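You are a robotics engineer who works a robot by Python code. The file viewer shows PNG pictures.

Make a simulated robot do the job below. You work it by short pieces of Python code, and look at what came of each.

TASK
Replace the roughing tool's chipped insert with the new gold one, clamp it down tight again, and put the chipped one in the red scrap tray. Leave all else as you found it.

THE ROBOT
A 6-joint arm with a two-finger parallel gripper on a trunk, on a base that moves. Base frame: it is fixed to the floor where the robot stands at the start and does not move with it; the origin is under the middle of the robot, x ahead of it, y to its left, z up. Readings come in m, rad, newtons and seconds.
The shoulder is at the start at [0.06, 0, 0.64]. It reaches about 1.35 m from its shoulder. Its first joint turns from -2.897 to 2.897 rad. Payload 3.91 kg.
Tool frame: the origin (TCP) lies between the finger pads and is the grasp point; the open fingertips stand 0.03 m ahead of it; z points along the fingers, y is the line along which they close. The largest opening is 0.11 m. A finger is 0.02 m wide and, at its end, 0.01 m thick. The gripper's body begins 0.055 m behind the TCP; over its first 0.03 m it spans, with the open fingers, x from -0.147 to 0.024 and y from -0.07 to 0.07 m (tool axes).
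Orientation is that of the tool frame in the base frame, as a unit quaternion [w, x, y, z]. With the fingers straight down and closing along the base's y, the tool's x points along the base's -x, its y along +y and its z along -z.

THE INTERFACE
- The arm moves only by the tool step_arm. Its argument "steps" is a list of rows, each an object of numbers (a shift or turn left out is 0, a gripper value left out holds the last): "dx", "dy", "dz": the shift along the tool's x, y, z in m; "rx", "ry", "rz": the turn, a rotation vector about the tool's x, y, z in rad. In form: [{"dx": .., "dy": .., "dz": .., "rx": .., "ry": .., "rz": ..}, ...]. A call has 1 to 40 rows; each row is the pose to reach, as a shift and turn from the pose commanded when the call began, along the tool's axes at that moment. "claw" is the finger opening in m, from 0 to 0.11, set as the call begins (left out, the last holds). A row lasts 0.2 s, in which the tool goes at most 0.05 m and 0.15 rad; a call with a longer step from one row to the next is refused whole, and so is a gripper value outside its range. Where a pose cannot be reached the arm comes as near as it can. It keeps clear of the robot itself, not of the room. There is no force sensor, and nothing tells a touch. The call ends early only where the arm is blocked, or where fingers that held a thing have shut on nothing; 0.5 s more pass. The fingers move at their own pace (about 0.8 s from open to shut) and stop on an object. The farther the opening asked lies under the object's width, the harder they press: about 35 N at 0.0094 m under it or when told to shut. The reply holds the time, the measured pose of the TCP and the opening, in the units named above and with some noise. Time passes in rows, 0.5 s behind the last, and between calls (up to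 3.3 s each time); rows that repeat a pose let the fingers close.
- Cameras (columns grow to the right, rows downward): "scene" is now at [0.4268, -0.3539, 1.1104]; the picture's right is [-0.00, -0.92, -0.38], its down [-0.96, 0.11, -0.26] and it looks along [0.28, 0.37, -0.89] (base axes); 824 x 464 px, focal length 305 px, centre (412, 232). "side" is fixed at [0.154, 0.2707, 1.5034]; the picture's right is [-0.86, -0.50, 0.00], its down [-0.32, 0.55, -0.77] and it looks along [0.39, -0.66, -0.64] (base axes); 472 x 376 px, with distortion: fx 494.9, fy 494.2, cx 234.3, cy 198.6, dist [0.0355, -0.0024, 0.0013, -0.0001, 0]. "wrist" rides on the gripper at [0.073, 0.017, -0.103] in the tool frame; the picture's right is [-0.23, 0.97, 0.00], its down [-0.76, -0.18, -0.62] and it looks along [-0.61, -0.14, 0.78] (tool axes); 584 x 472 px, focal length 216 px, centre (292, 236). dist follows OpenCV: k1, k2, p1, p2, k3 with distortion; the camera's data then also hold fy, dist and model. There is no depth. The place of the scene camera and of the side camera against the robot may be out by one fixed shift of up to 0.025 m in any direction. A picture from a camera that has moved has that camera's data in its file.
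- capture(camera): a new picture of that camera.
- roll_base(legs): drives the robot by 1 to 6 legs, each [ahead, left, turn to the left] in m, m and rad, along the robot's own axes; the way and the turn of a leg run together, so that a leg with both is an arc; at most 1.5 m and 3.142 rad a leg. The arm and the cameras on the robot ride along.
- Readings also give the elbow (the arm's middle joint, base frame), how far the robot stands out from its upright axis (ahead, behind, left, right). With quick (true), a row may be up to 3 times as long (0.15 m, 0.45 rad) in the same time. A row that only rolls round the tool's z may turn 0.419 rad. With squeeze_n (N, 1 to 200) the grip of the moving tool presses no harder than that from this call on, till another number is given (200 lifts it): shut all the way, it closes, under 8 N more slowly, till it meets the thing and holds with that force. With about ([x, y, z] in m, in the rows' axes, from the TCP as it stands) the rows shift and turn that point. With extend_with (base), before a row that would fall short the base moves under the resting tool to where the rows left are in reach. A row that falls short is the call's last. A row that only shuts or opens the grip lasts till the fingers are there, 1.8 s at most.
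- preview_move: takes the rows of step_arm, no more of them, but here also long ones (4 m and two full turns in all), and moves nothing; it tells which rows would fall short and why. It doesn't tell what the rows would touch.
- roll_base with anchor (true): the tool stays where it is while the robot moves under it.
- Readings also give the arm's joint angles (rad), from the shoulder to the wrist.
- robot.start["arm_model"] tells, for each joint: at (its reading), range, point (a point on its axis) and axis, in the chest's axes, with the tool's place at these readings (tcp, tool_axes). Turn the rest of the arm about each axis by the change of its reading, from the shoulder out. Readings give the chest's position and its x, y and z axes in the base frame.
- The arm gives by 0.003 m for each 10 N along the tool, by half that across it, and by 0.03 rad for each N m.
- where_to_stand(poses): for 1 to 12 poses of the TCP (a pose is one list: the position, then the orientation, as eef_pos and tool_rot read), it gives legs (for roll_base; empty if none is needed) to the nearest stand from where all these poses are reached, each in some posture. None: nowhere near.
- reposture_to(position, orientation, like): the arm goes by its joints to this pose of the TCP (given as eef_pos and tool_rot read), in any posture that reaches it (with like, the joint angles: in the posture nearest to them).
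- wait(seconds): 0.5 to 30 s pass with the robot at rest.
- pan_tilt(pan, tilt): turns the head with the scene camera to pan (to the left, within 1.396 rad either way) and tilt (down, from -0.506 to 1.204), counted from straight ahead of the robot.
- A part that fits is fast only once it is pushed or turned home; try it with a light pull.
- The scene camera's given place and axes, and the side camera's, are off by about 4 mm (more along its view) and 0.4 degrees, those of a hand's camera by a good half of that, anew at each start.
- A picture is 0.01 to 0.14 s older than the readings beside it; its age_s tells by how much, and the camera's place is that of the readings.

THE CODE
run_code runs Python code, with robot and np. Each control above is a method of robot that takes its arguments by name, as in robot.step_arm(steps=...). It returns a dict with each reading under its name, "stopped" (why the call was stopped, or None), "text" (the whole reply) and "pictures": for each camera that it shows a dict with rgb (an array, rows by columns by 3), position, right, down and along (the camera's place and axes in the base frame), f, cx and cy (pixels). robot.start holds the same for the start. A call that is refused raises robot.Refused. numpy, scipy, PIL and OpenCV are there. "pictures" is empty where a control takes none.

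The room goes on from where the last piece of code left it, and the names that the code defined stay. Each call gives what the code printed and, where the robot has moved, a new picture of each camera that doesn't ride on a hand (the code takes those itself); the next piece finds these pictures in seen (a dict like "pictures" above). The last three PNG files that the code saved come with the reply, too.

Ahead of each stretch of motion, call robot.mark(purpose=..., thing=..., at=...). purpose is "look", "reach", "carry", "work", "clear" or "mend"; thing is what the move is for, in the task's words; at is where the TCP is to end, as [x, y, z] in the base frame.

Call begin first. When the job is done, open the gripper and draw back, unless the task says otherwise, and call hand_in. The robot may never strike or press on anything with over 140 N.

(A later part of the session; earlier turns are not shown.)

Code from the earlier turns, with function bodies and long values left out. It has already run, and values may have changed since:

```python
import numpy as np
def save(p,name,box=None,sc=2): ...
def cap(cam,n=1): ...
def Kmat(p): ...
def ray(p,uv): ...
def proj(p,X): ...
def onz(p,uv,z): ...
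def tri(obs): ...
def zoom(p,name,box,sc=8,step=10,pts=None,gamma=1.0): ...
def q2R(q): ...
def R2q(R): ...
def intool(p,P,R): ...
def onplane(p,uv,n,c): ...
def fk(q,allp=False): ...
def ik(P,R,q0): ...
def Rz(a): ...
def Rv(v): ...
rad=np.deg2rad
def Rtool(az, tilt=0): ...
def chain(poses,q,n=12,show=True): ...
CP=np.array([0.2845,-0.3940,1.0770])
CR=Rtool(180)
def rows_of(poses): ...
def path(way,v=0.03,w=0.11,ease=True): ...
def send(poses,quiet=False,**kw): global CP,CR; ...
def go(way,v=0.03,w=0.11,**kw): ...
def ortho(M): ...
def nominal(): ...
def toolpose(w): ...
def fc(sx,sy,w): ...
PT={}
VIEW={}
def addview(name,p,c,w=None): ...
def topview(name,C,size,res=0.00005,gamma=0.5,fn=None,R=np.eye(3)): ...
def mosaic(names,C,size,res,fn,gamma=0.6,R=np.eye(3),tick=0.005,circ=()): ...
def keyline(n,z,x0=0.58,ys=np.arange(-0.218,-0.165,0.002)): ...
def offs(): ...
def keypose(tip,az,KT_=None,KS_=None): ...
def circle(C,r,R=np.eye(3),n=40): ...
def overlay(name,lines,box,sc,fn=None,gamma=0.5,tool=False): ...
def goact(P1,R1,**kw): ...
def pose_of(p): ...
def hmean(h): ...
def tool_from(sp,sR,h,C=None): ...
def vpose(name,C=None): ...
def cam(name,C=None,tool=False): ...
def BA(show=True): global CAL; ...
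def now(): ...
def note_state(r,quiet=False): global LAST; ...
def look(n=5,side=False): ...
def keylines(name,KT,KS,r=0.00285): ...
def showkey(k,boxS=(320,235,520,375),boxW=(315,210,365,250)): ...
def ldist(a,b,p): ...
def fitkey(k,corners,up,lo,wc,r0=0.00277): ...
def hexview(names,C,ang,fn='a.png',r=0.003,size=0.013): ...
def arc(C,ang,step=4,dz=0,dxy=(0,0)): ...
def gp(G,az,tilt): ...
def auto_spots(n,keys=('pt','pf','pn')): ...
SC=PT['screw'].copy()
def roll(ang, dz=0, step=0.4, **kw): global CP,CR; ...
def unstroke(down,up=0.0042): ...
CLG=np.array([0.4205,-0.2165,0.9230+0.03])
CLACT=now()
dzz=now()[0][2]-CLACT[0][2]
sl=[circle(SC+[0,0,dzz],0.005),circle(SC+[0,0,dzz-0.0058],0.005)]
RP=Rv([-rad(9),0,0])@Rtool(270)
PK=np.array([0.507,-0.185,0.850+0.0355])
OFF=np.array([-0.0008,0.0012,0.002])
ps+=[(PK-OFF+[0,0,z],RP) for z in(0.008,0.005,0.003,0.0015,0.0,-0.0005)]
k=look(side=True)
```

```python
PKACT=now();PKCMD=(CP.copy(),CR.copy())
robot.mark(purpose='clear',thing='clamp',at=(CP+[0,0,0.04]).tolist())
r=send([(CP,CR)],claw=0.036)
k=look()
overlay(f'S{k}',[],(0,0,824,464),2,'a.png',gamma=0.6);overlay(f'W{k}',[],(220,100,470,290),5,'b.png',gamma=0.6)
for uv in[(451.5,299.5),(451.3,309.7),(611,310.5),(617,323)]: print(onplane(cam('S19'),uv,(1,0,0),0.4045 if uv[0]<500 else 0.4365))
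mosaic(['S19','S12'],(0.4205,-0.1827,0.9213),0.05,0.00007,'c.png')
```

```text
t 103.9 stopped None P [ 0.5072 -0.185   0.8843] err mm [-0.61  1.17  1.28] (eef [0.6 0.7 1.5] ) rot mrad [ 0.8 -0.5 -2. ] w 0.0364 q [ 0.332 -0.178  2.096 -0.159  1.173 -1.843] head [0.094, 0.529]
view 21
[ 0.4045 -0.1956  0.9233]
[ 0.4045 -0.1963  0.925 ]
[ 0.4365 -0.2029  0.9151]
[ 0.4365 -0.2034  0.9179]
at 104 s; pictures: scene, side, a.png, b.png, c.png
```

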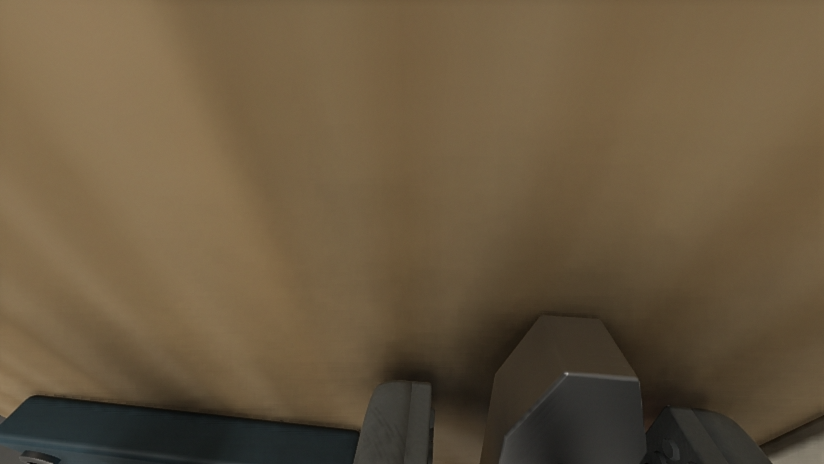

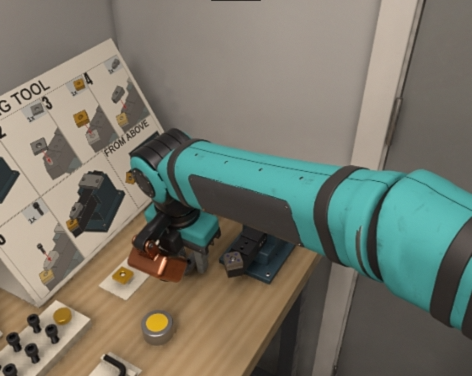

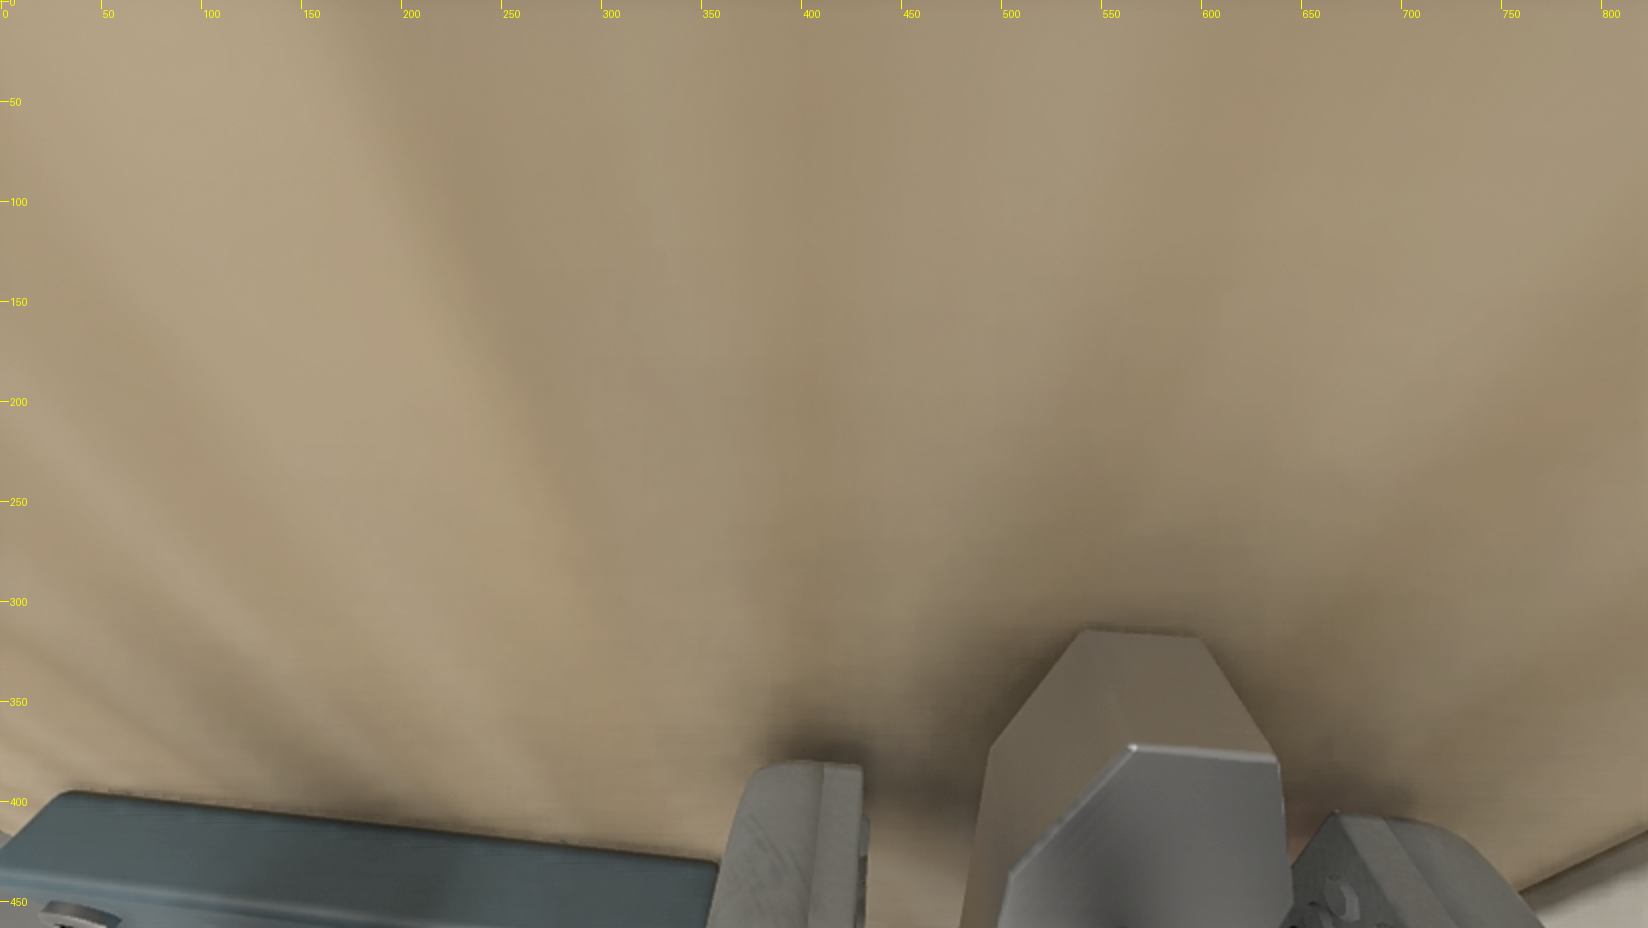

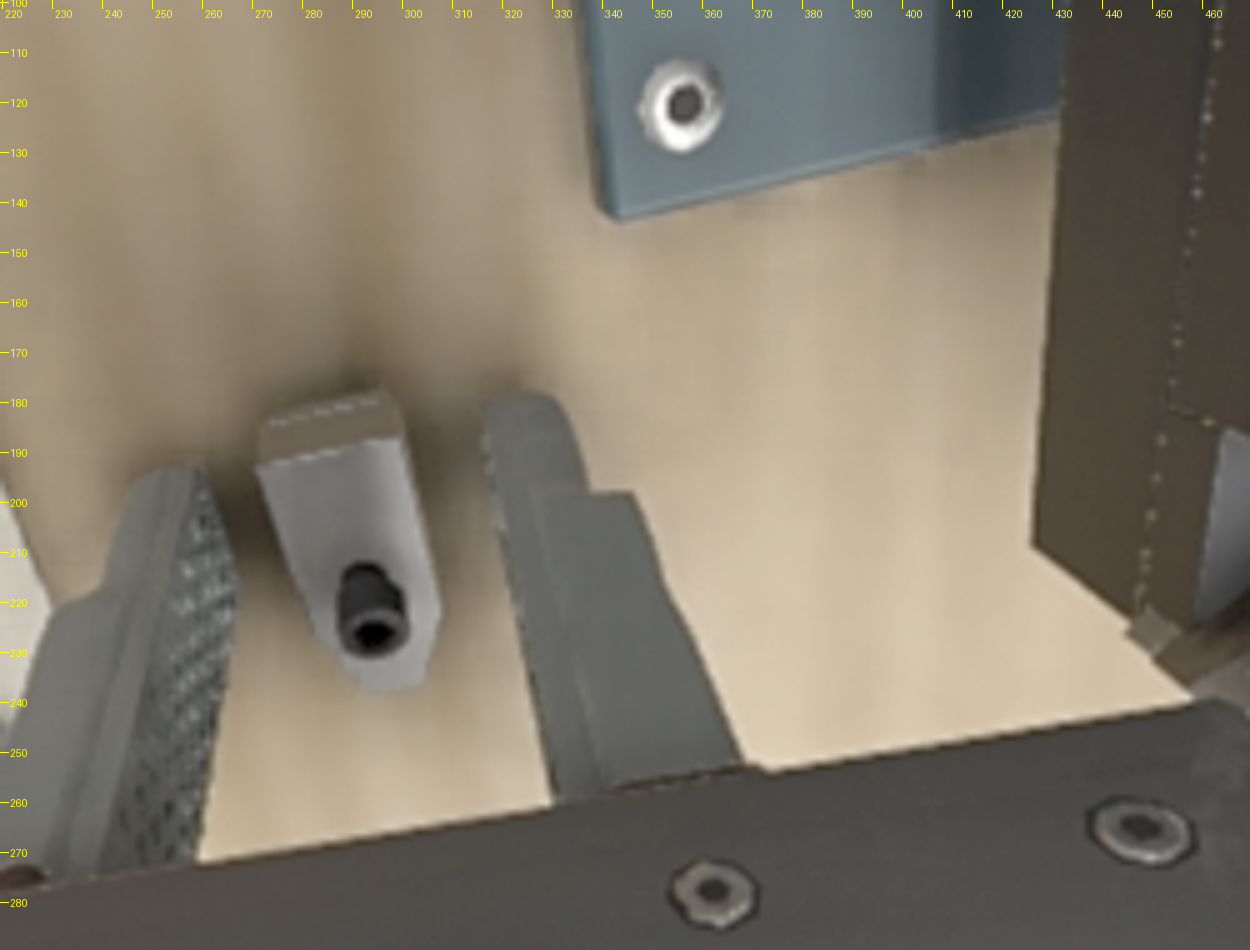

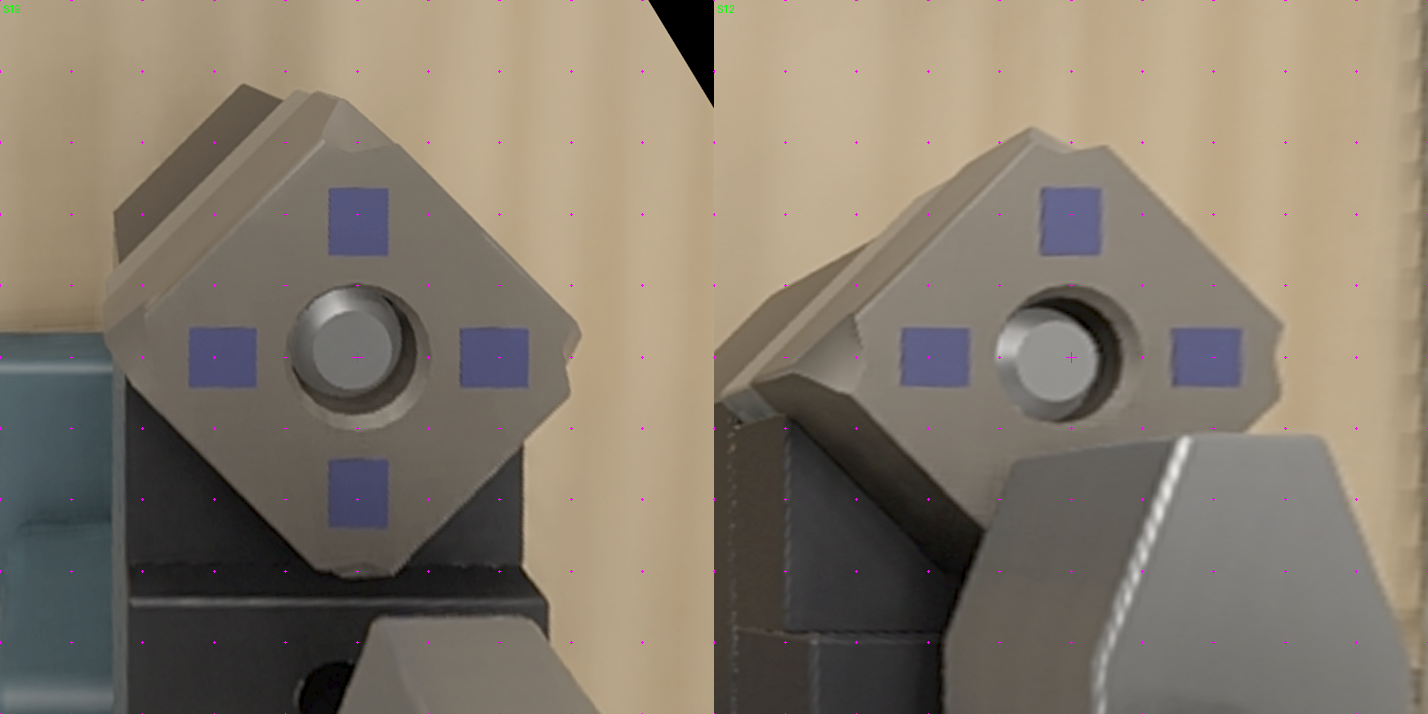

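```python
IC=np.array([0.4205,-0.1827,0.9213]);RI=Rtool(135)
IG=IC+0.008*RI[:,0]+[0,0,0.025]
OFF=np.array([-0.0006,0.001,0.0018])
robot.mark(purpose='reach',thing='chipped insert',at=IG.tolist())
ps=path([(CP+[0,0.002,0.035],CR),((0.497,-0.182,0.965),Rtool(235)),((0.44,-0.179,0.985),Rtool(170)),(IG-OFF+[0,0,0.012],RI)],v=0.025)
r=send(ps,claw=0.031)
P,R=now();e=P-IG;print('off',e*1e3)
r=go([(CP-[e[0],e[1],0.004],CR),(CP-e,CR)],v=0.005)
P,R=now();print('off',(P-IG)*1e3)
k=look()
overlay(f'S{k}',[],(0,0,824,464),2,'a.png',gamma=0.6);overlay(f'W{k}',[],(220,100,370,260),7,'b.png',gamma=0.6)
```

```text
t 110.3 stopped None P [ 0.4156 -0.1759  0.9583] err mm [0.18 2.17 1.75] (eef [-0.   2.5  1.2] ) rot mrad [ 4.2 -0.3  1.5] w 0.0313 q [ 0.463 -0.335  2.082  0.003  1.395  0.319] head [0.094, 0.529]
off [ 0.7819  1.1695 11.9549]
t 111.5 stopped None P [ 0.4148 -0.1771  0.9464] err mm [0.14 2.09 1.9 ] (eef [-0.8  1.1  2.2] ) rot mrad [ 3.8 -0.2  2.5] w 0.0313 q [ 0.466 -0.333  2.103  0.003  1.372  0.316] head [0.094, 0.529]
off [-0.0455 -0.0771  0.1494]
view 22
at 112 s; pictures: scene, side, a.png, b.png
```

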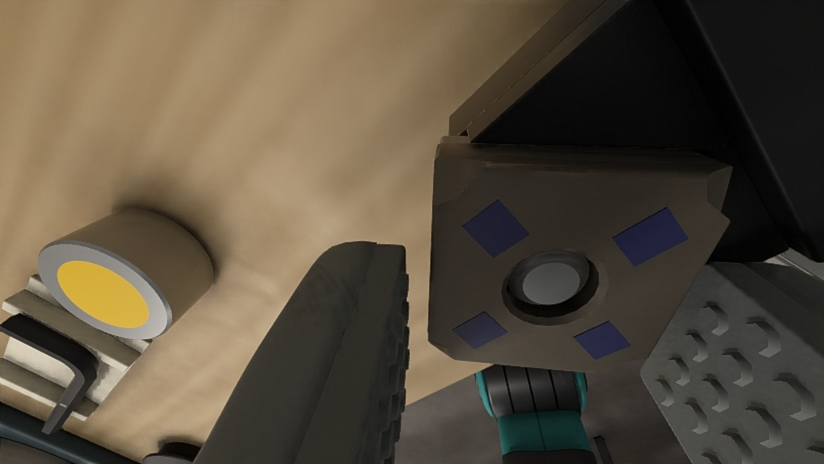

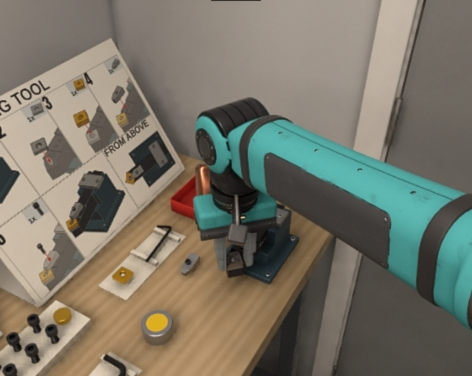

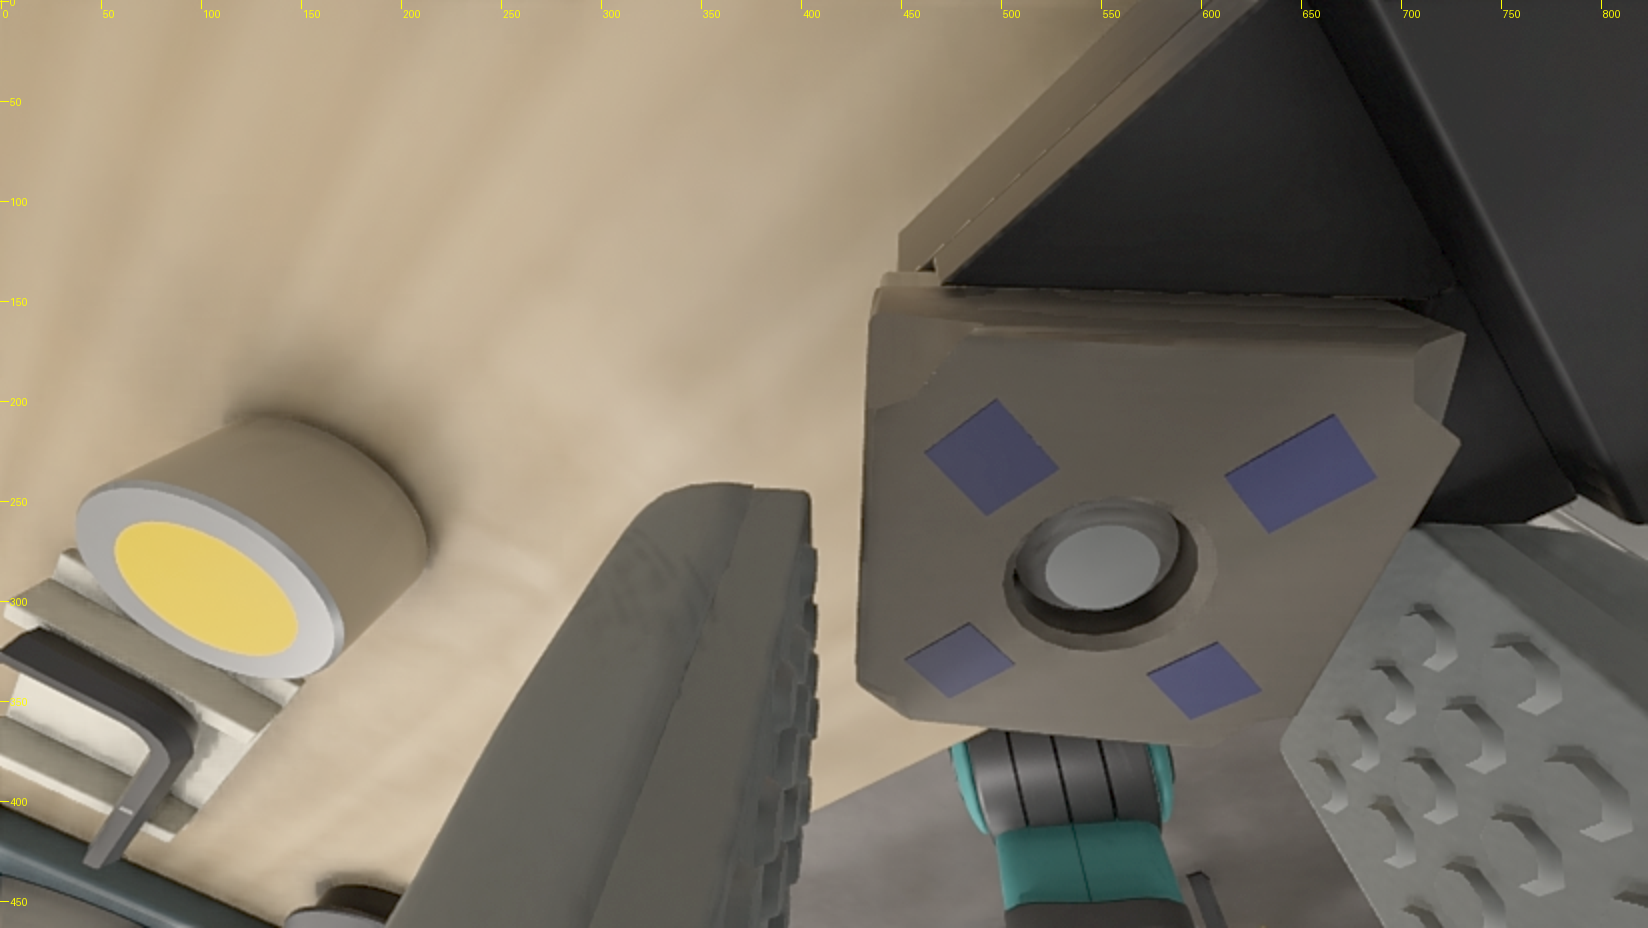

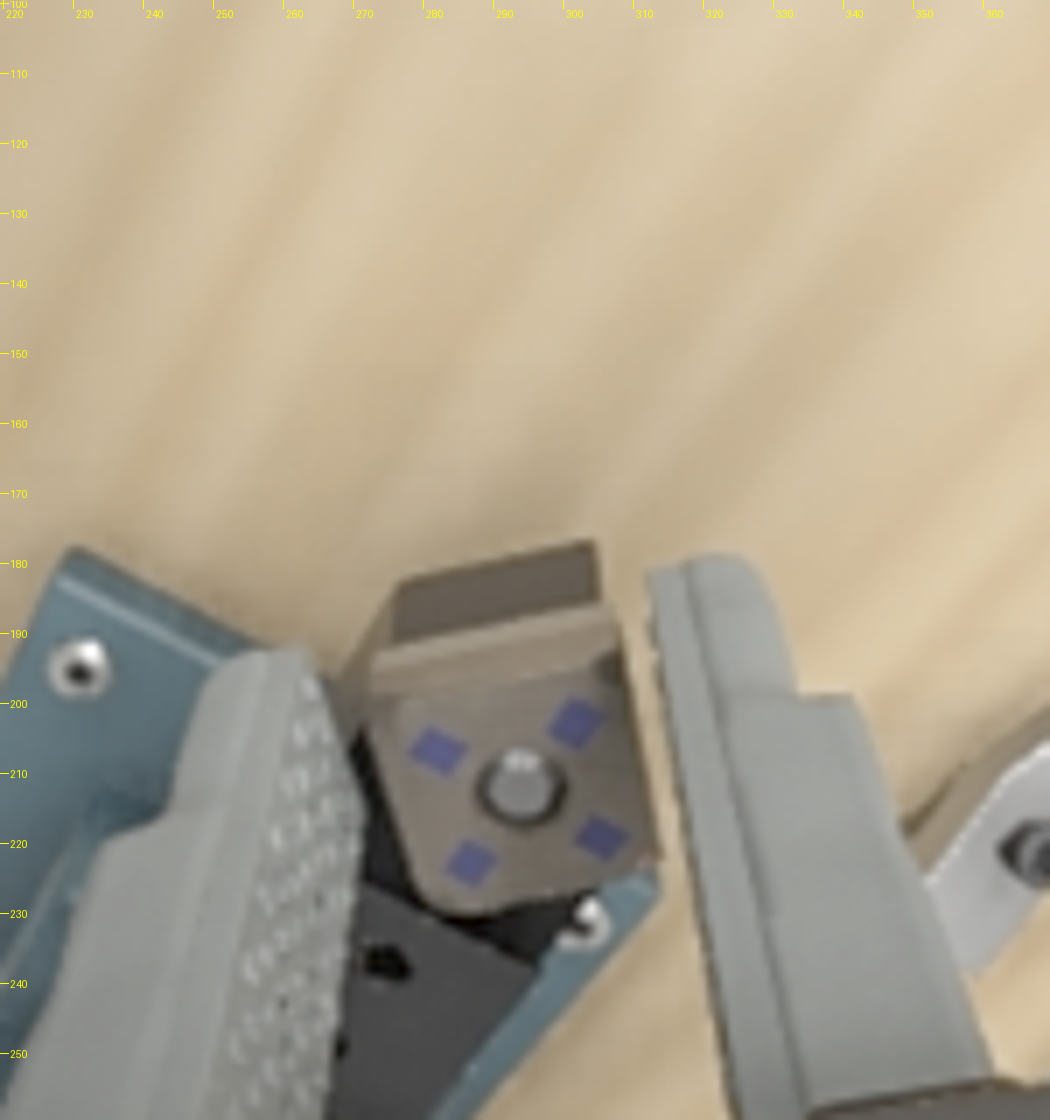

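```python
r=send([(CP,CR)],claw=0.0)
INACT=now();INCMD=(CP.copy(),CR.copy());ki0=look()
TRAY=np.array([0.587,-0.335,0.853])
robot.mark(purpose='carry',thing='chipped insert',at=(TRAY+[0,0,0.036]).tolist())
r=go([(CP+[0,0,0.005],CR)],v=0.004)
if (now()[0]-CP)[2]>-0.0005: r=go([(CP+[0,0,0.013],CR)],v=0.006)
k=look()
overlay(f'S{k}',[],(0,0,824,464),2,'a.png',gamma=0.6);overlay(f'W{k}',[],(220,100,370,260),7,'b.png',gamma=0.6)
```

```text
t 112.1 stopped None P [ 0.4148 -0.177   0.9464] err mm [0.13 2.18 1.81] (eef [-0.8  1.3  2.1] ) rot mrad [ 4.8 -0.8  3.2] w 0.0247 q [ 0.468 -0.335  2.103  0.005  1.372  0.314] head [0.094, 0.529]
view 23
t 112.9 stopped None P [ 0.4151 -0.1772  0.9502] err mm [0.39 2.02 0.66] (eef [0.4 1.5 0.3] ) rot mrad [7.  1.5 3.2] w 0.0247 q [ 0.468 -0.333  2.096  0.005  1.382  0.312] head [0.094, 0.529]
t 113.9 stopped None P [ 0.4147 -0.1785  0.9633] err mm [0.03 0.69 0.73] (eef [-1.2  1.   0.5] ) rot mrad [3.8 0.5 2.5] w 0.0247 q [ 0.469 -0.335  2.073  0.003  1.405  0.312] head [0.094, 0.529]
view 24
at 114 s; pictures: scene, side, a.png, b.png
```

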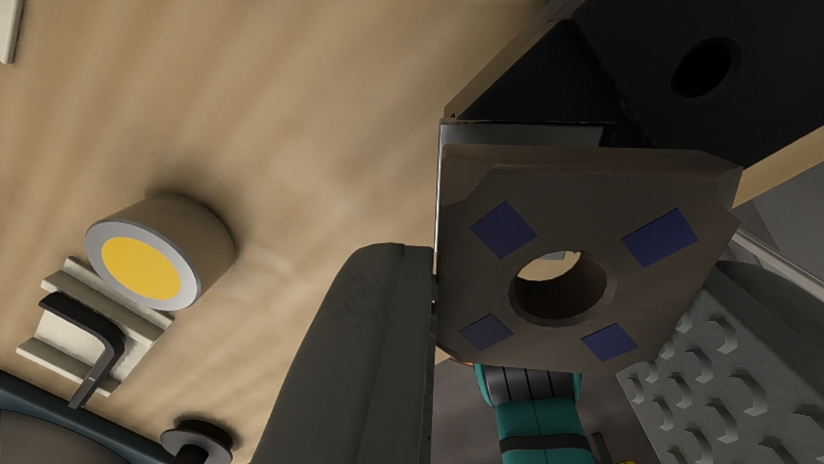

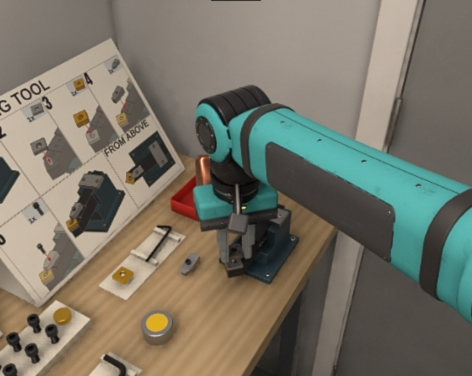

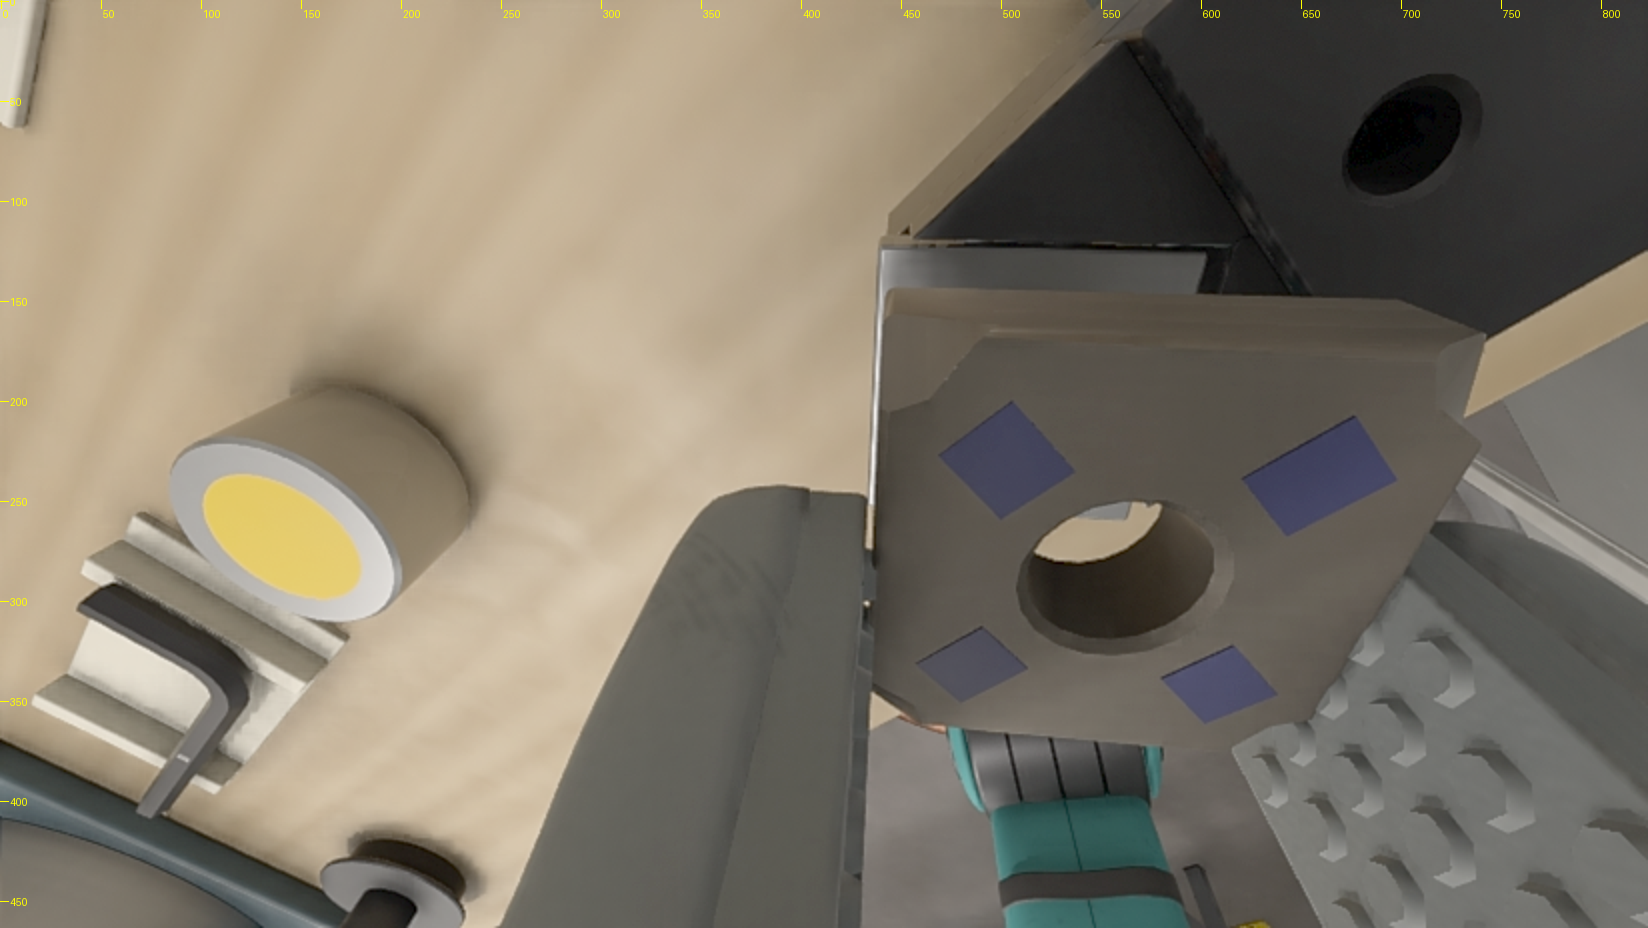

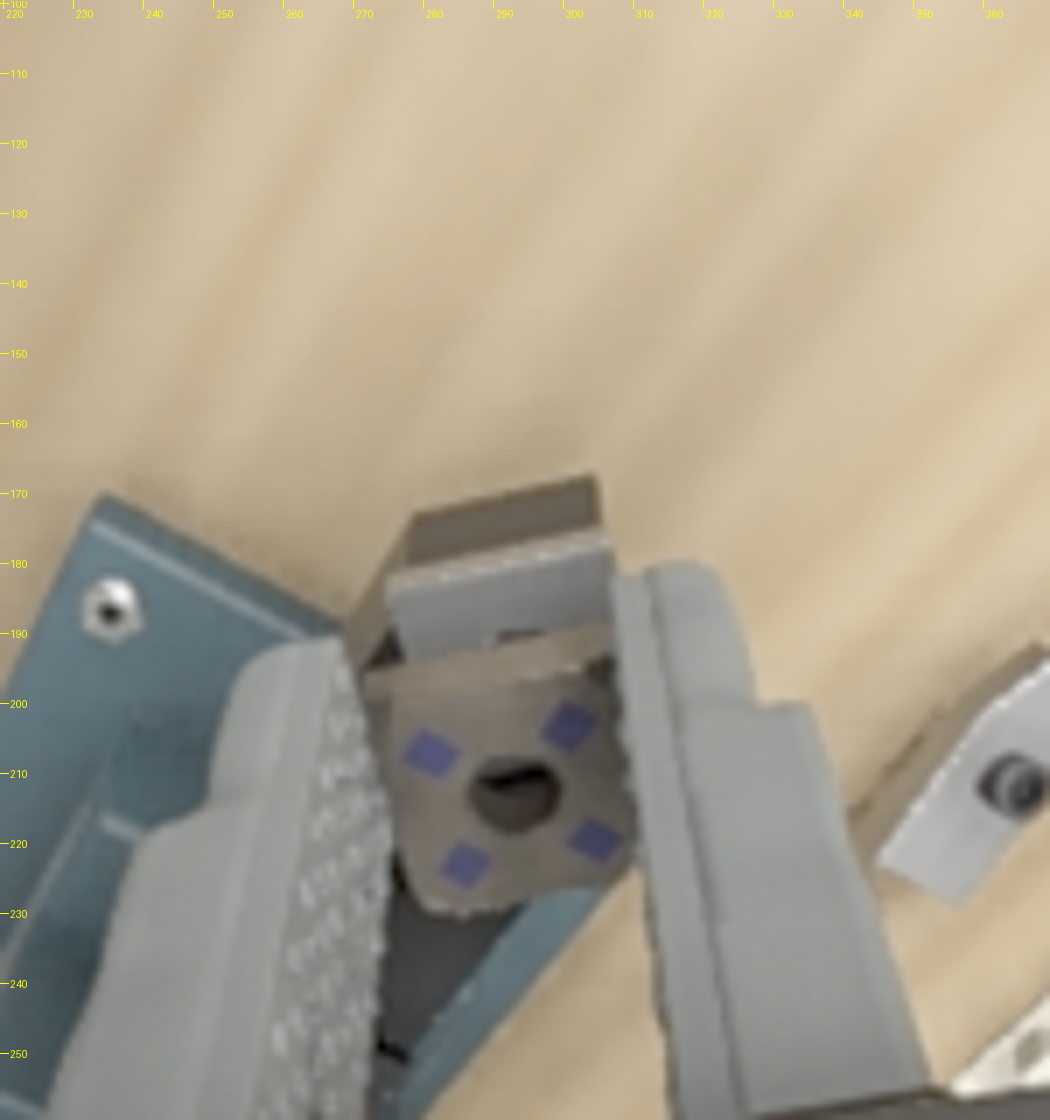

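```python
TP=np.array([0.579,-0.338,0.8875]);OFF=np.array([-0.0005,0.001,0.0018])
robot.mark(purpose='carry',thing='chipped insert',at=TP.tolist())
ps=path([((0.445,-0.19,0.975),Rtool(142)),((0.52,-0.25,0.972),Rtool(163)),((0.572,-0.325,0.94),Rtool(180)),(TP-OFF+[0,0,0.012],Rtool(180))],v=0.028)
ps+=[(TP-OFF+[0,0,z],Rtool(180)) for z in(0.006,0.002,0.0)]
r=send(ps)
k=look()
overlay(f'W{k}',[],(100,50,500,300),3,'b.png',gamma=0.8)
```

```text
t 117.5 stopped None P [ 0.5788 -0.3374  0.8871] err mm [-0.73  1.61  1.38] (eef [-0.8  0.9  1.2] ) rot mrad [ 2.5 -1.   1. ] w 0.0247 q [ 0.579  0.061  1.84   0.003  1.237 -0.581] head [0.094, 0.529]
view 25
at 117 s; pictures: scene, side, b.png
```

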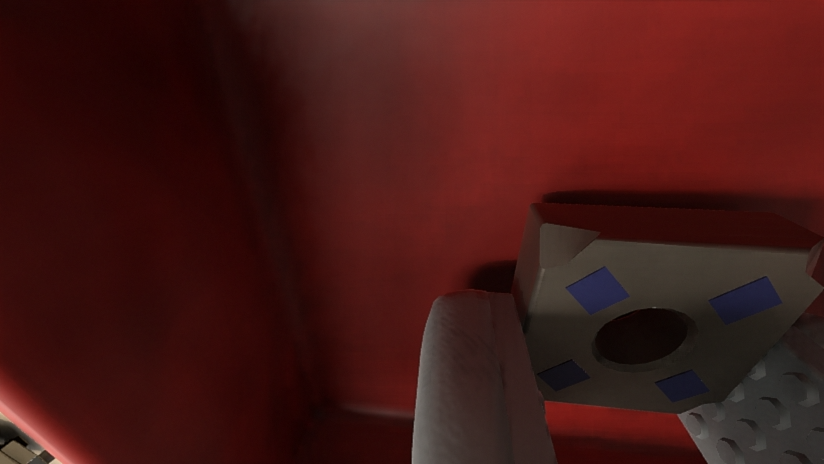

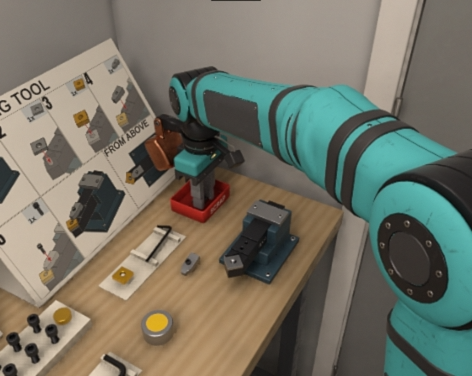

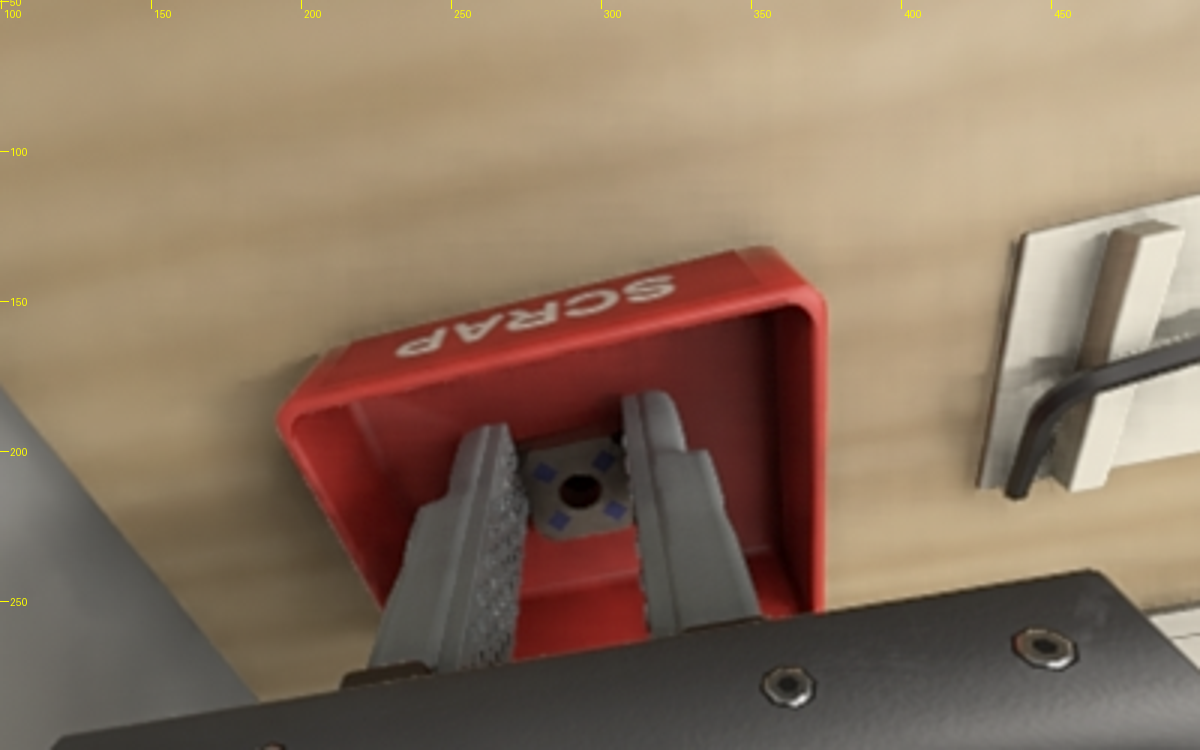

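```python
robot.mark(purpose='clear',thing='chipped insert',at=(CP+[0,0,0.04]).tolist())
r=send([(CP,CR)],claw=0.034)
GC=PT['ins'].copy();RG=Rtool(180);GG=GC+0.008*RG[:,0]+[0,0,0.025]
robot.mark(purpose='reach',thing='gold insert',at=GG.tolist())
r=go([(CP+[0,0.002,0.032],CR),((0.578,-0.30,0.935),CR),((0.578,-0.14,0.93),RG),(GG-OFF+[0,0,0.014],RG)],v=0.03)
k=look()
mosaic([f'S{k}',f'W{k}'],GC,0.045,0.00006,'a.png',gamma=0.8,circ=(0.005,))
```

```text
t 118.0 stopped None P [ 0.5787 -0.3374  0.8867] err mm [-0.84  1.63  1.02] (eef [-0.9  0.9  0.8] ) rot mrad [ 3.4 -0.1  1.1] w 0.0337 q [ 0.579  0.063  1.84   0.003  1.237 -0.583] head [0.094, 0.529]
t 121.0 stopped None P [ 0.5778 -0.1022  0.9078] err mm [-0.03  1.8   1.41] (eef [0.1 1.6 1.1] ) rot mrad [1.7 0.2 1. ] w 0.0337 q [ 0.197 -0.096  1.97   0.002  1.265 -0.199] head [0.094, 0.529]
view 26
at 121 s; pictures: scene, side, a.png
```

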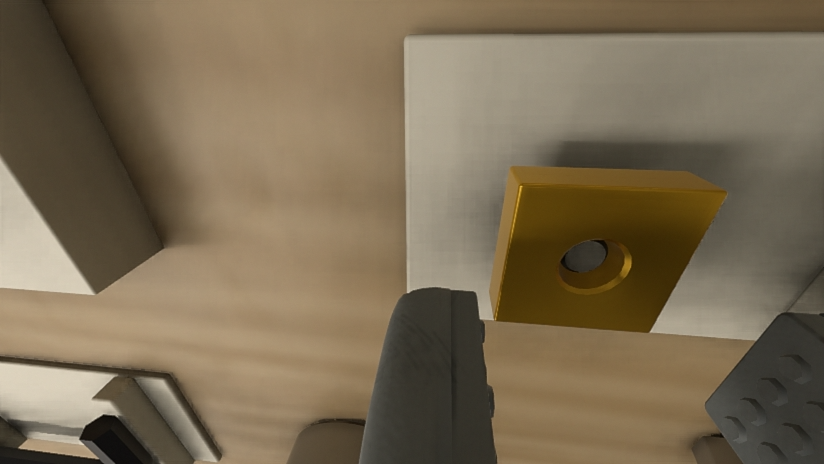

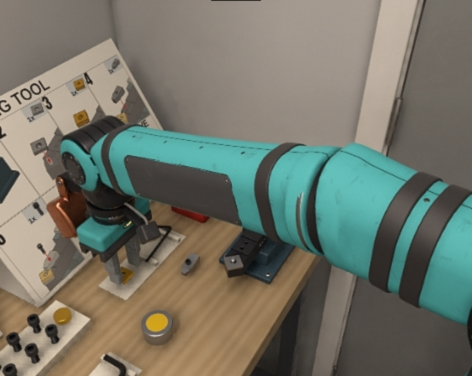

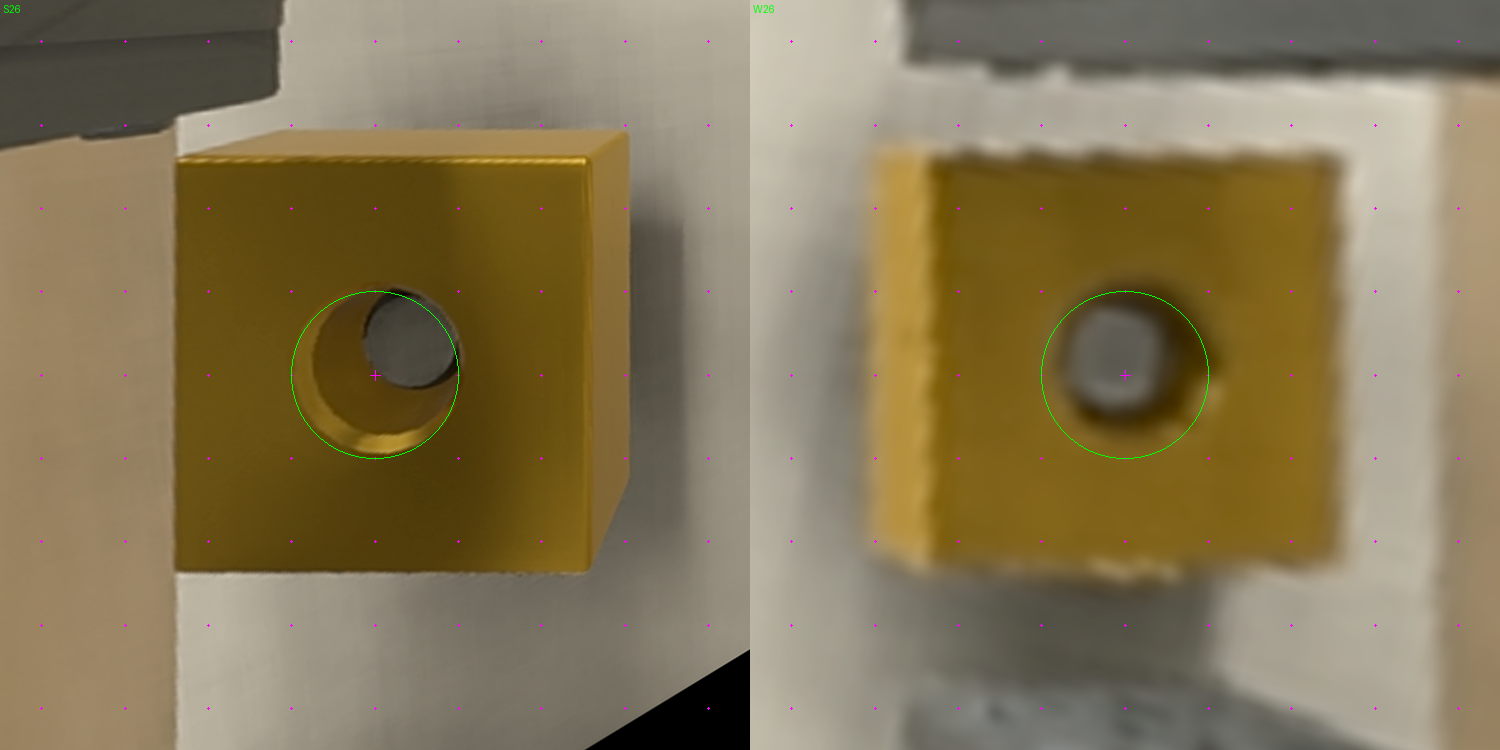

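```python
GC=PT['ins']+[0.0006,0.0007,0];GG=GC+0.008*RG[:,0]+[0,0,0.025]
r=goact(GG,RG,v=0.006)
r=send([(CP,CR)],claw=0.0)
P,R=now();GT=R.T@(GC-P);print('insert in tool',GT)
robot.mark(purpose='carry',thing='gold insert',at=INACT[0].tolist())
r=go([(CP+[0,0,0.012],CR)],v=0.005)
assert (now()[0]-CP)[2]>-0.001 and r['width']>0.02
ps=path([(CP+[-0.012,-0.005,0.035],Rtool(176)),((0.52,-0.135,0.975),Rtool(160)),((0.44,-0.172,0.98),Rtool(138)),(INCMD[0]+[0,0,0.019],INCMD[1])],v=0.028)
ps+=[(INCMD[0]+[0,0,z],INCMD[1]) for z in(0.014,0.011)]
r=send(ps)
k=look();P,R=now();C=P+R@GT;print('insert centre - seat',(C-IC)*1e3)
mosaic([f'S{k}',f'W{k}'],[IC[0],IC[1],C[2]],0.045,0.00006,'a.png',gamma=0.7,circ=(0.005,),R=Rz(rad(45)))
```

```text
t 121.9 stopped None P [ 0.578  -0.1029  0.8944] err mm [0.04 1.21 1.61] (eef [-0.4  0.1  1.2] ) rot mrad [4.6 0.6 2. ] w 0.0337 q [ 0.197 -0.091  1.99   0.002  1.239 -0.201] head [0.094, 0.529]
t 122.5 stopped None P [ 0.5779 -0.1029  0.8945] err mm [-0.08  1.18  1.63] (eef [-0.5 -0.   1.2] ) rot mrad [-3.7  1.1  1.7] w 0.0246 q [ 0.195 -0.091  1.991 -0.007  1.239 -0.194] head [0.094, 0.529]
insert in tool [-0.0081  0.0007  0.0252]
t 124.0 stopped None P [ 0.5783 -0.1019  0.9066] err mm [0.31 2.17 1.77] (eef [-0.6  3.   2.1] ) rot mrad [-3.7  2.   2.1] w 0.0246 q [ 0.192 -0.096  1.972 -0.007  1.262 -0.192] head [0.094, 0.529]
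t 127.1 stopped None P [ 0.4145 -0.1779  0.9567] err mm [-0.19  1.31  1.2 ] (eef [-1.5  1.3  1.1] ) rot mrad [ 3.2  0.2 -0.5] w 0.0246 q [ 0.468 -0.335  2.086  0.002  1.391  0.318] head [0.094, 0.529]
view 27
insert centre - seat [ 0.1963 -0.3067 10.2253]
at 127 s; pictures: scene, side, a.png
```

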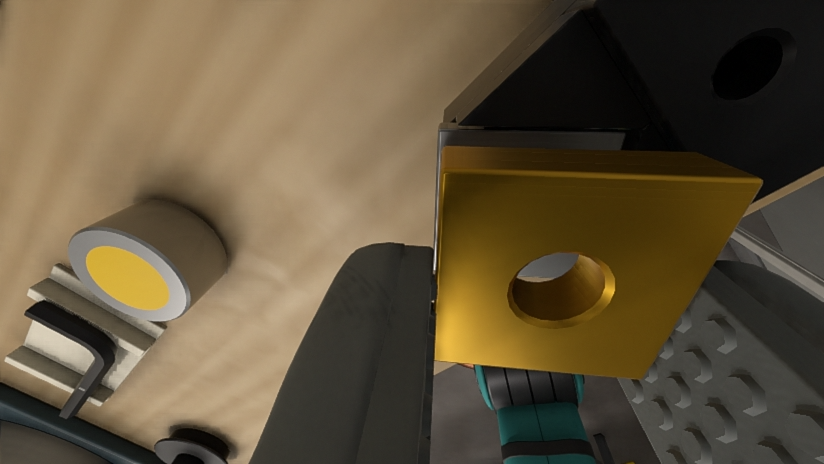

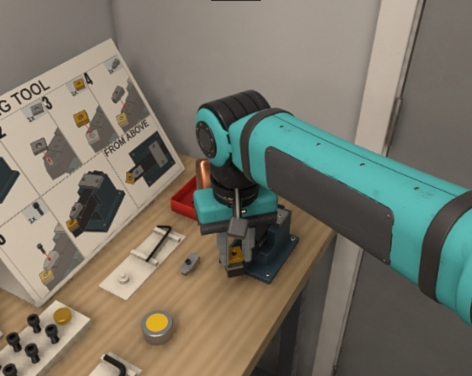

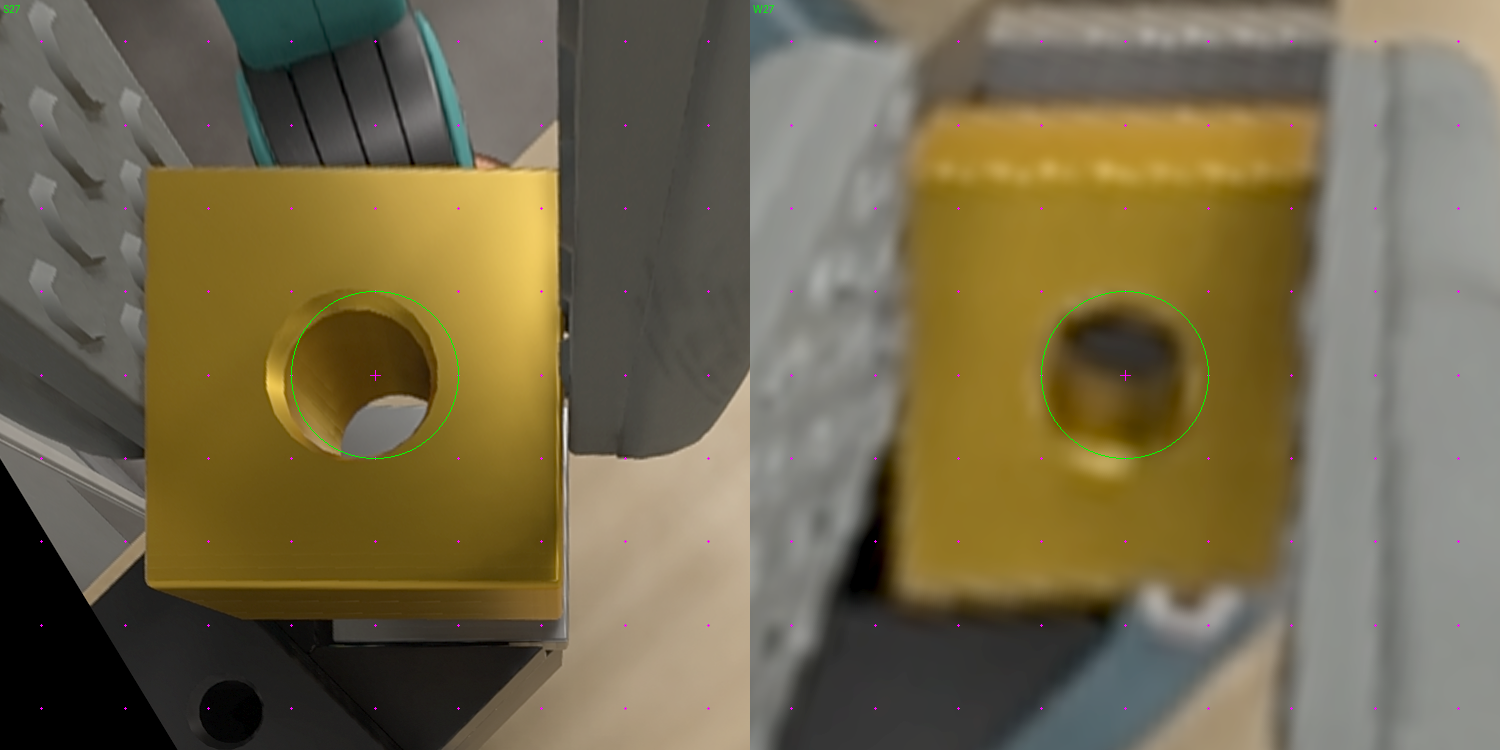

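```python
auto_spots('S22');b=np.mean([onz(cam('S22'),uv,IC[2])-PT[k_] for k_,uv in VIEW['S22']['obs'].items()],0);print('bias',b*1e3,list(VIEW['S22']['obs']))
d=Rz(rad(45))@np.array([0.00135,0,0])+np.clip(b,-0.0003,0.0003)*[1,1,0]
r=go([(CP+d+[0,0,-0.001],CR),(CP+d+[0,0,-0.006],CR)],v=0.002)
print('vs seated',(now()[0]-INACT[0])*1e3)
if (now()[0]-CP)[2]<0.003:
    r=go([(CP+[0,0,-0.0075],CR)],v=0.003)
print('vs seated',(now()[0]-INACT[0])*1e3)
k=look();P,R=now()
mosaic([f'S{k}','S22'],IC,0.045,0.00006,'a.png',gamma=0.7,circ=(0.005,),R=Rz(rad(45)))
```

```text
bias [0.0616 0.0685 0.0262] ['pt', 'pf', 'pn']
t 128.2 stopped None P [ 0.4151 -0.1774  0.9523] err mm [-0.59  0.78  2.76] (eef [-0.3 -0.1  2.5] ) rot mrad [ 3.1 -0.8 -0.4] w 0.0246 q [ 0.466 -0.335  2.093  0.003  1.382  0.318] head [0.094, 0.529]
vs seated [ 0.2944 -0.3828  5.954 ]
t 129.2 stopped None P [ 0.4158 -0.177   0.9464] err mm [0.12 1.17 4.31] (eef [-0.2  1.1  4.3] ) rot mrad [ 1.4 -1.  -0.9] w 0.0246 q [ 0.463 -0.332  2.103  0.002  1.37   0.321] head [0.094, 0.529]
vs seated [1.0109 0.007  0.0002]
view 28
at 129 s; pictures: scene, side, a.png
```

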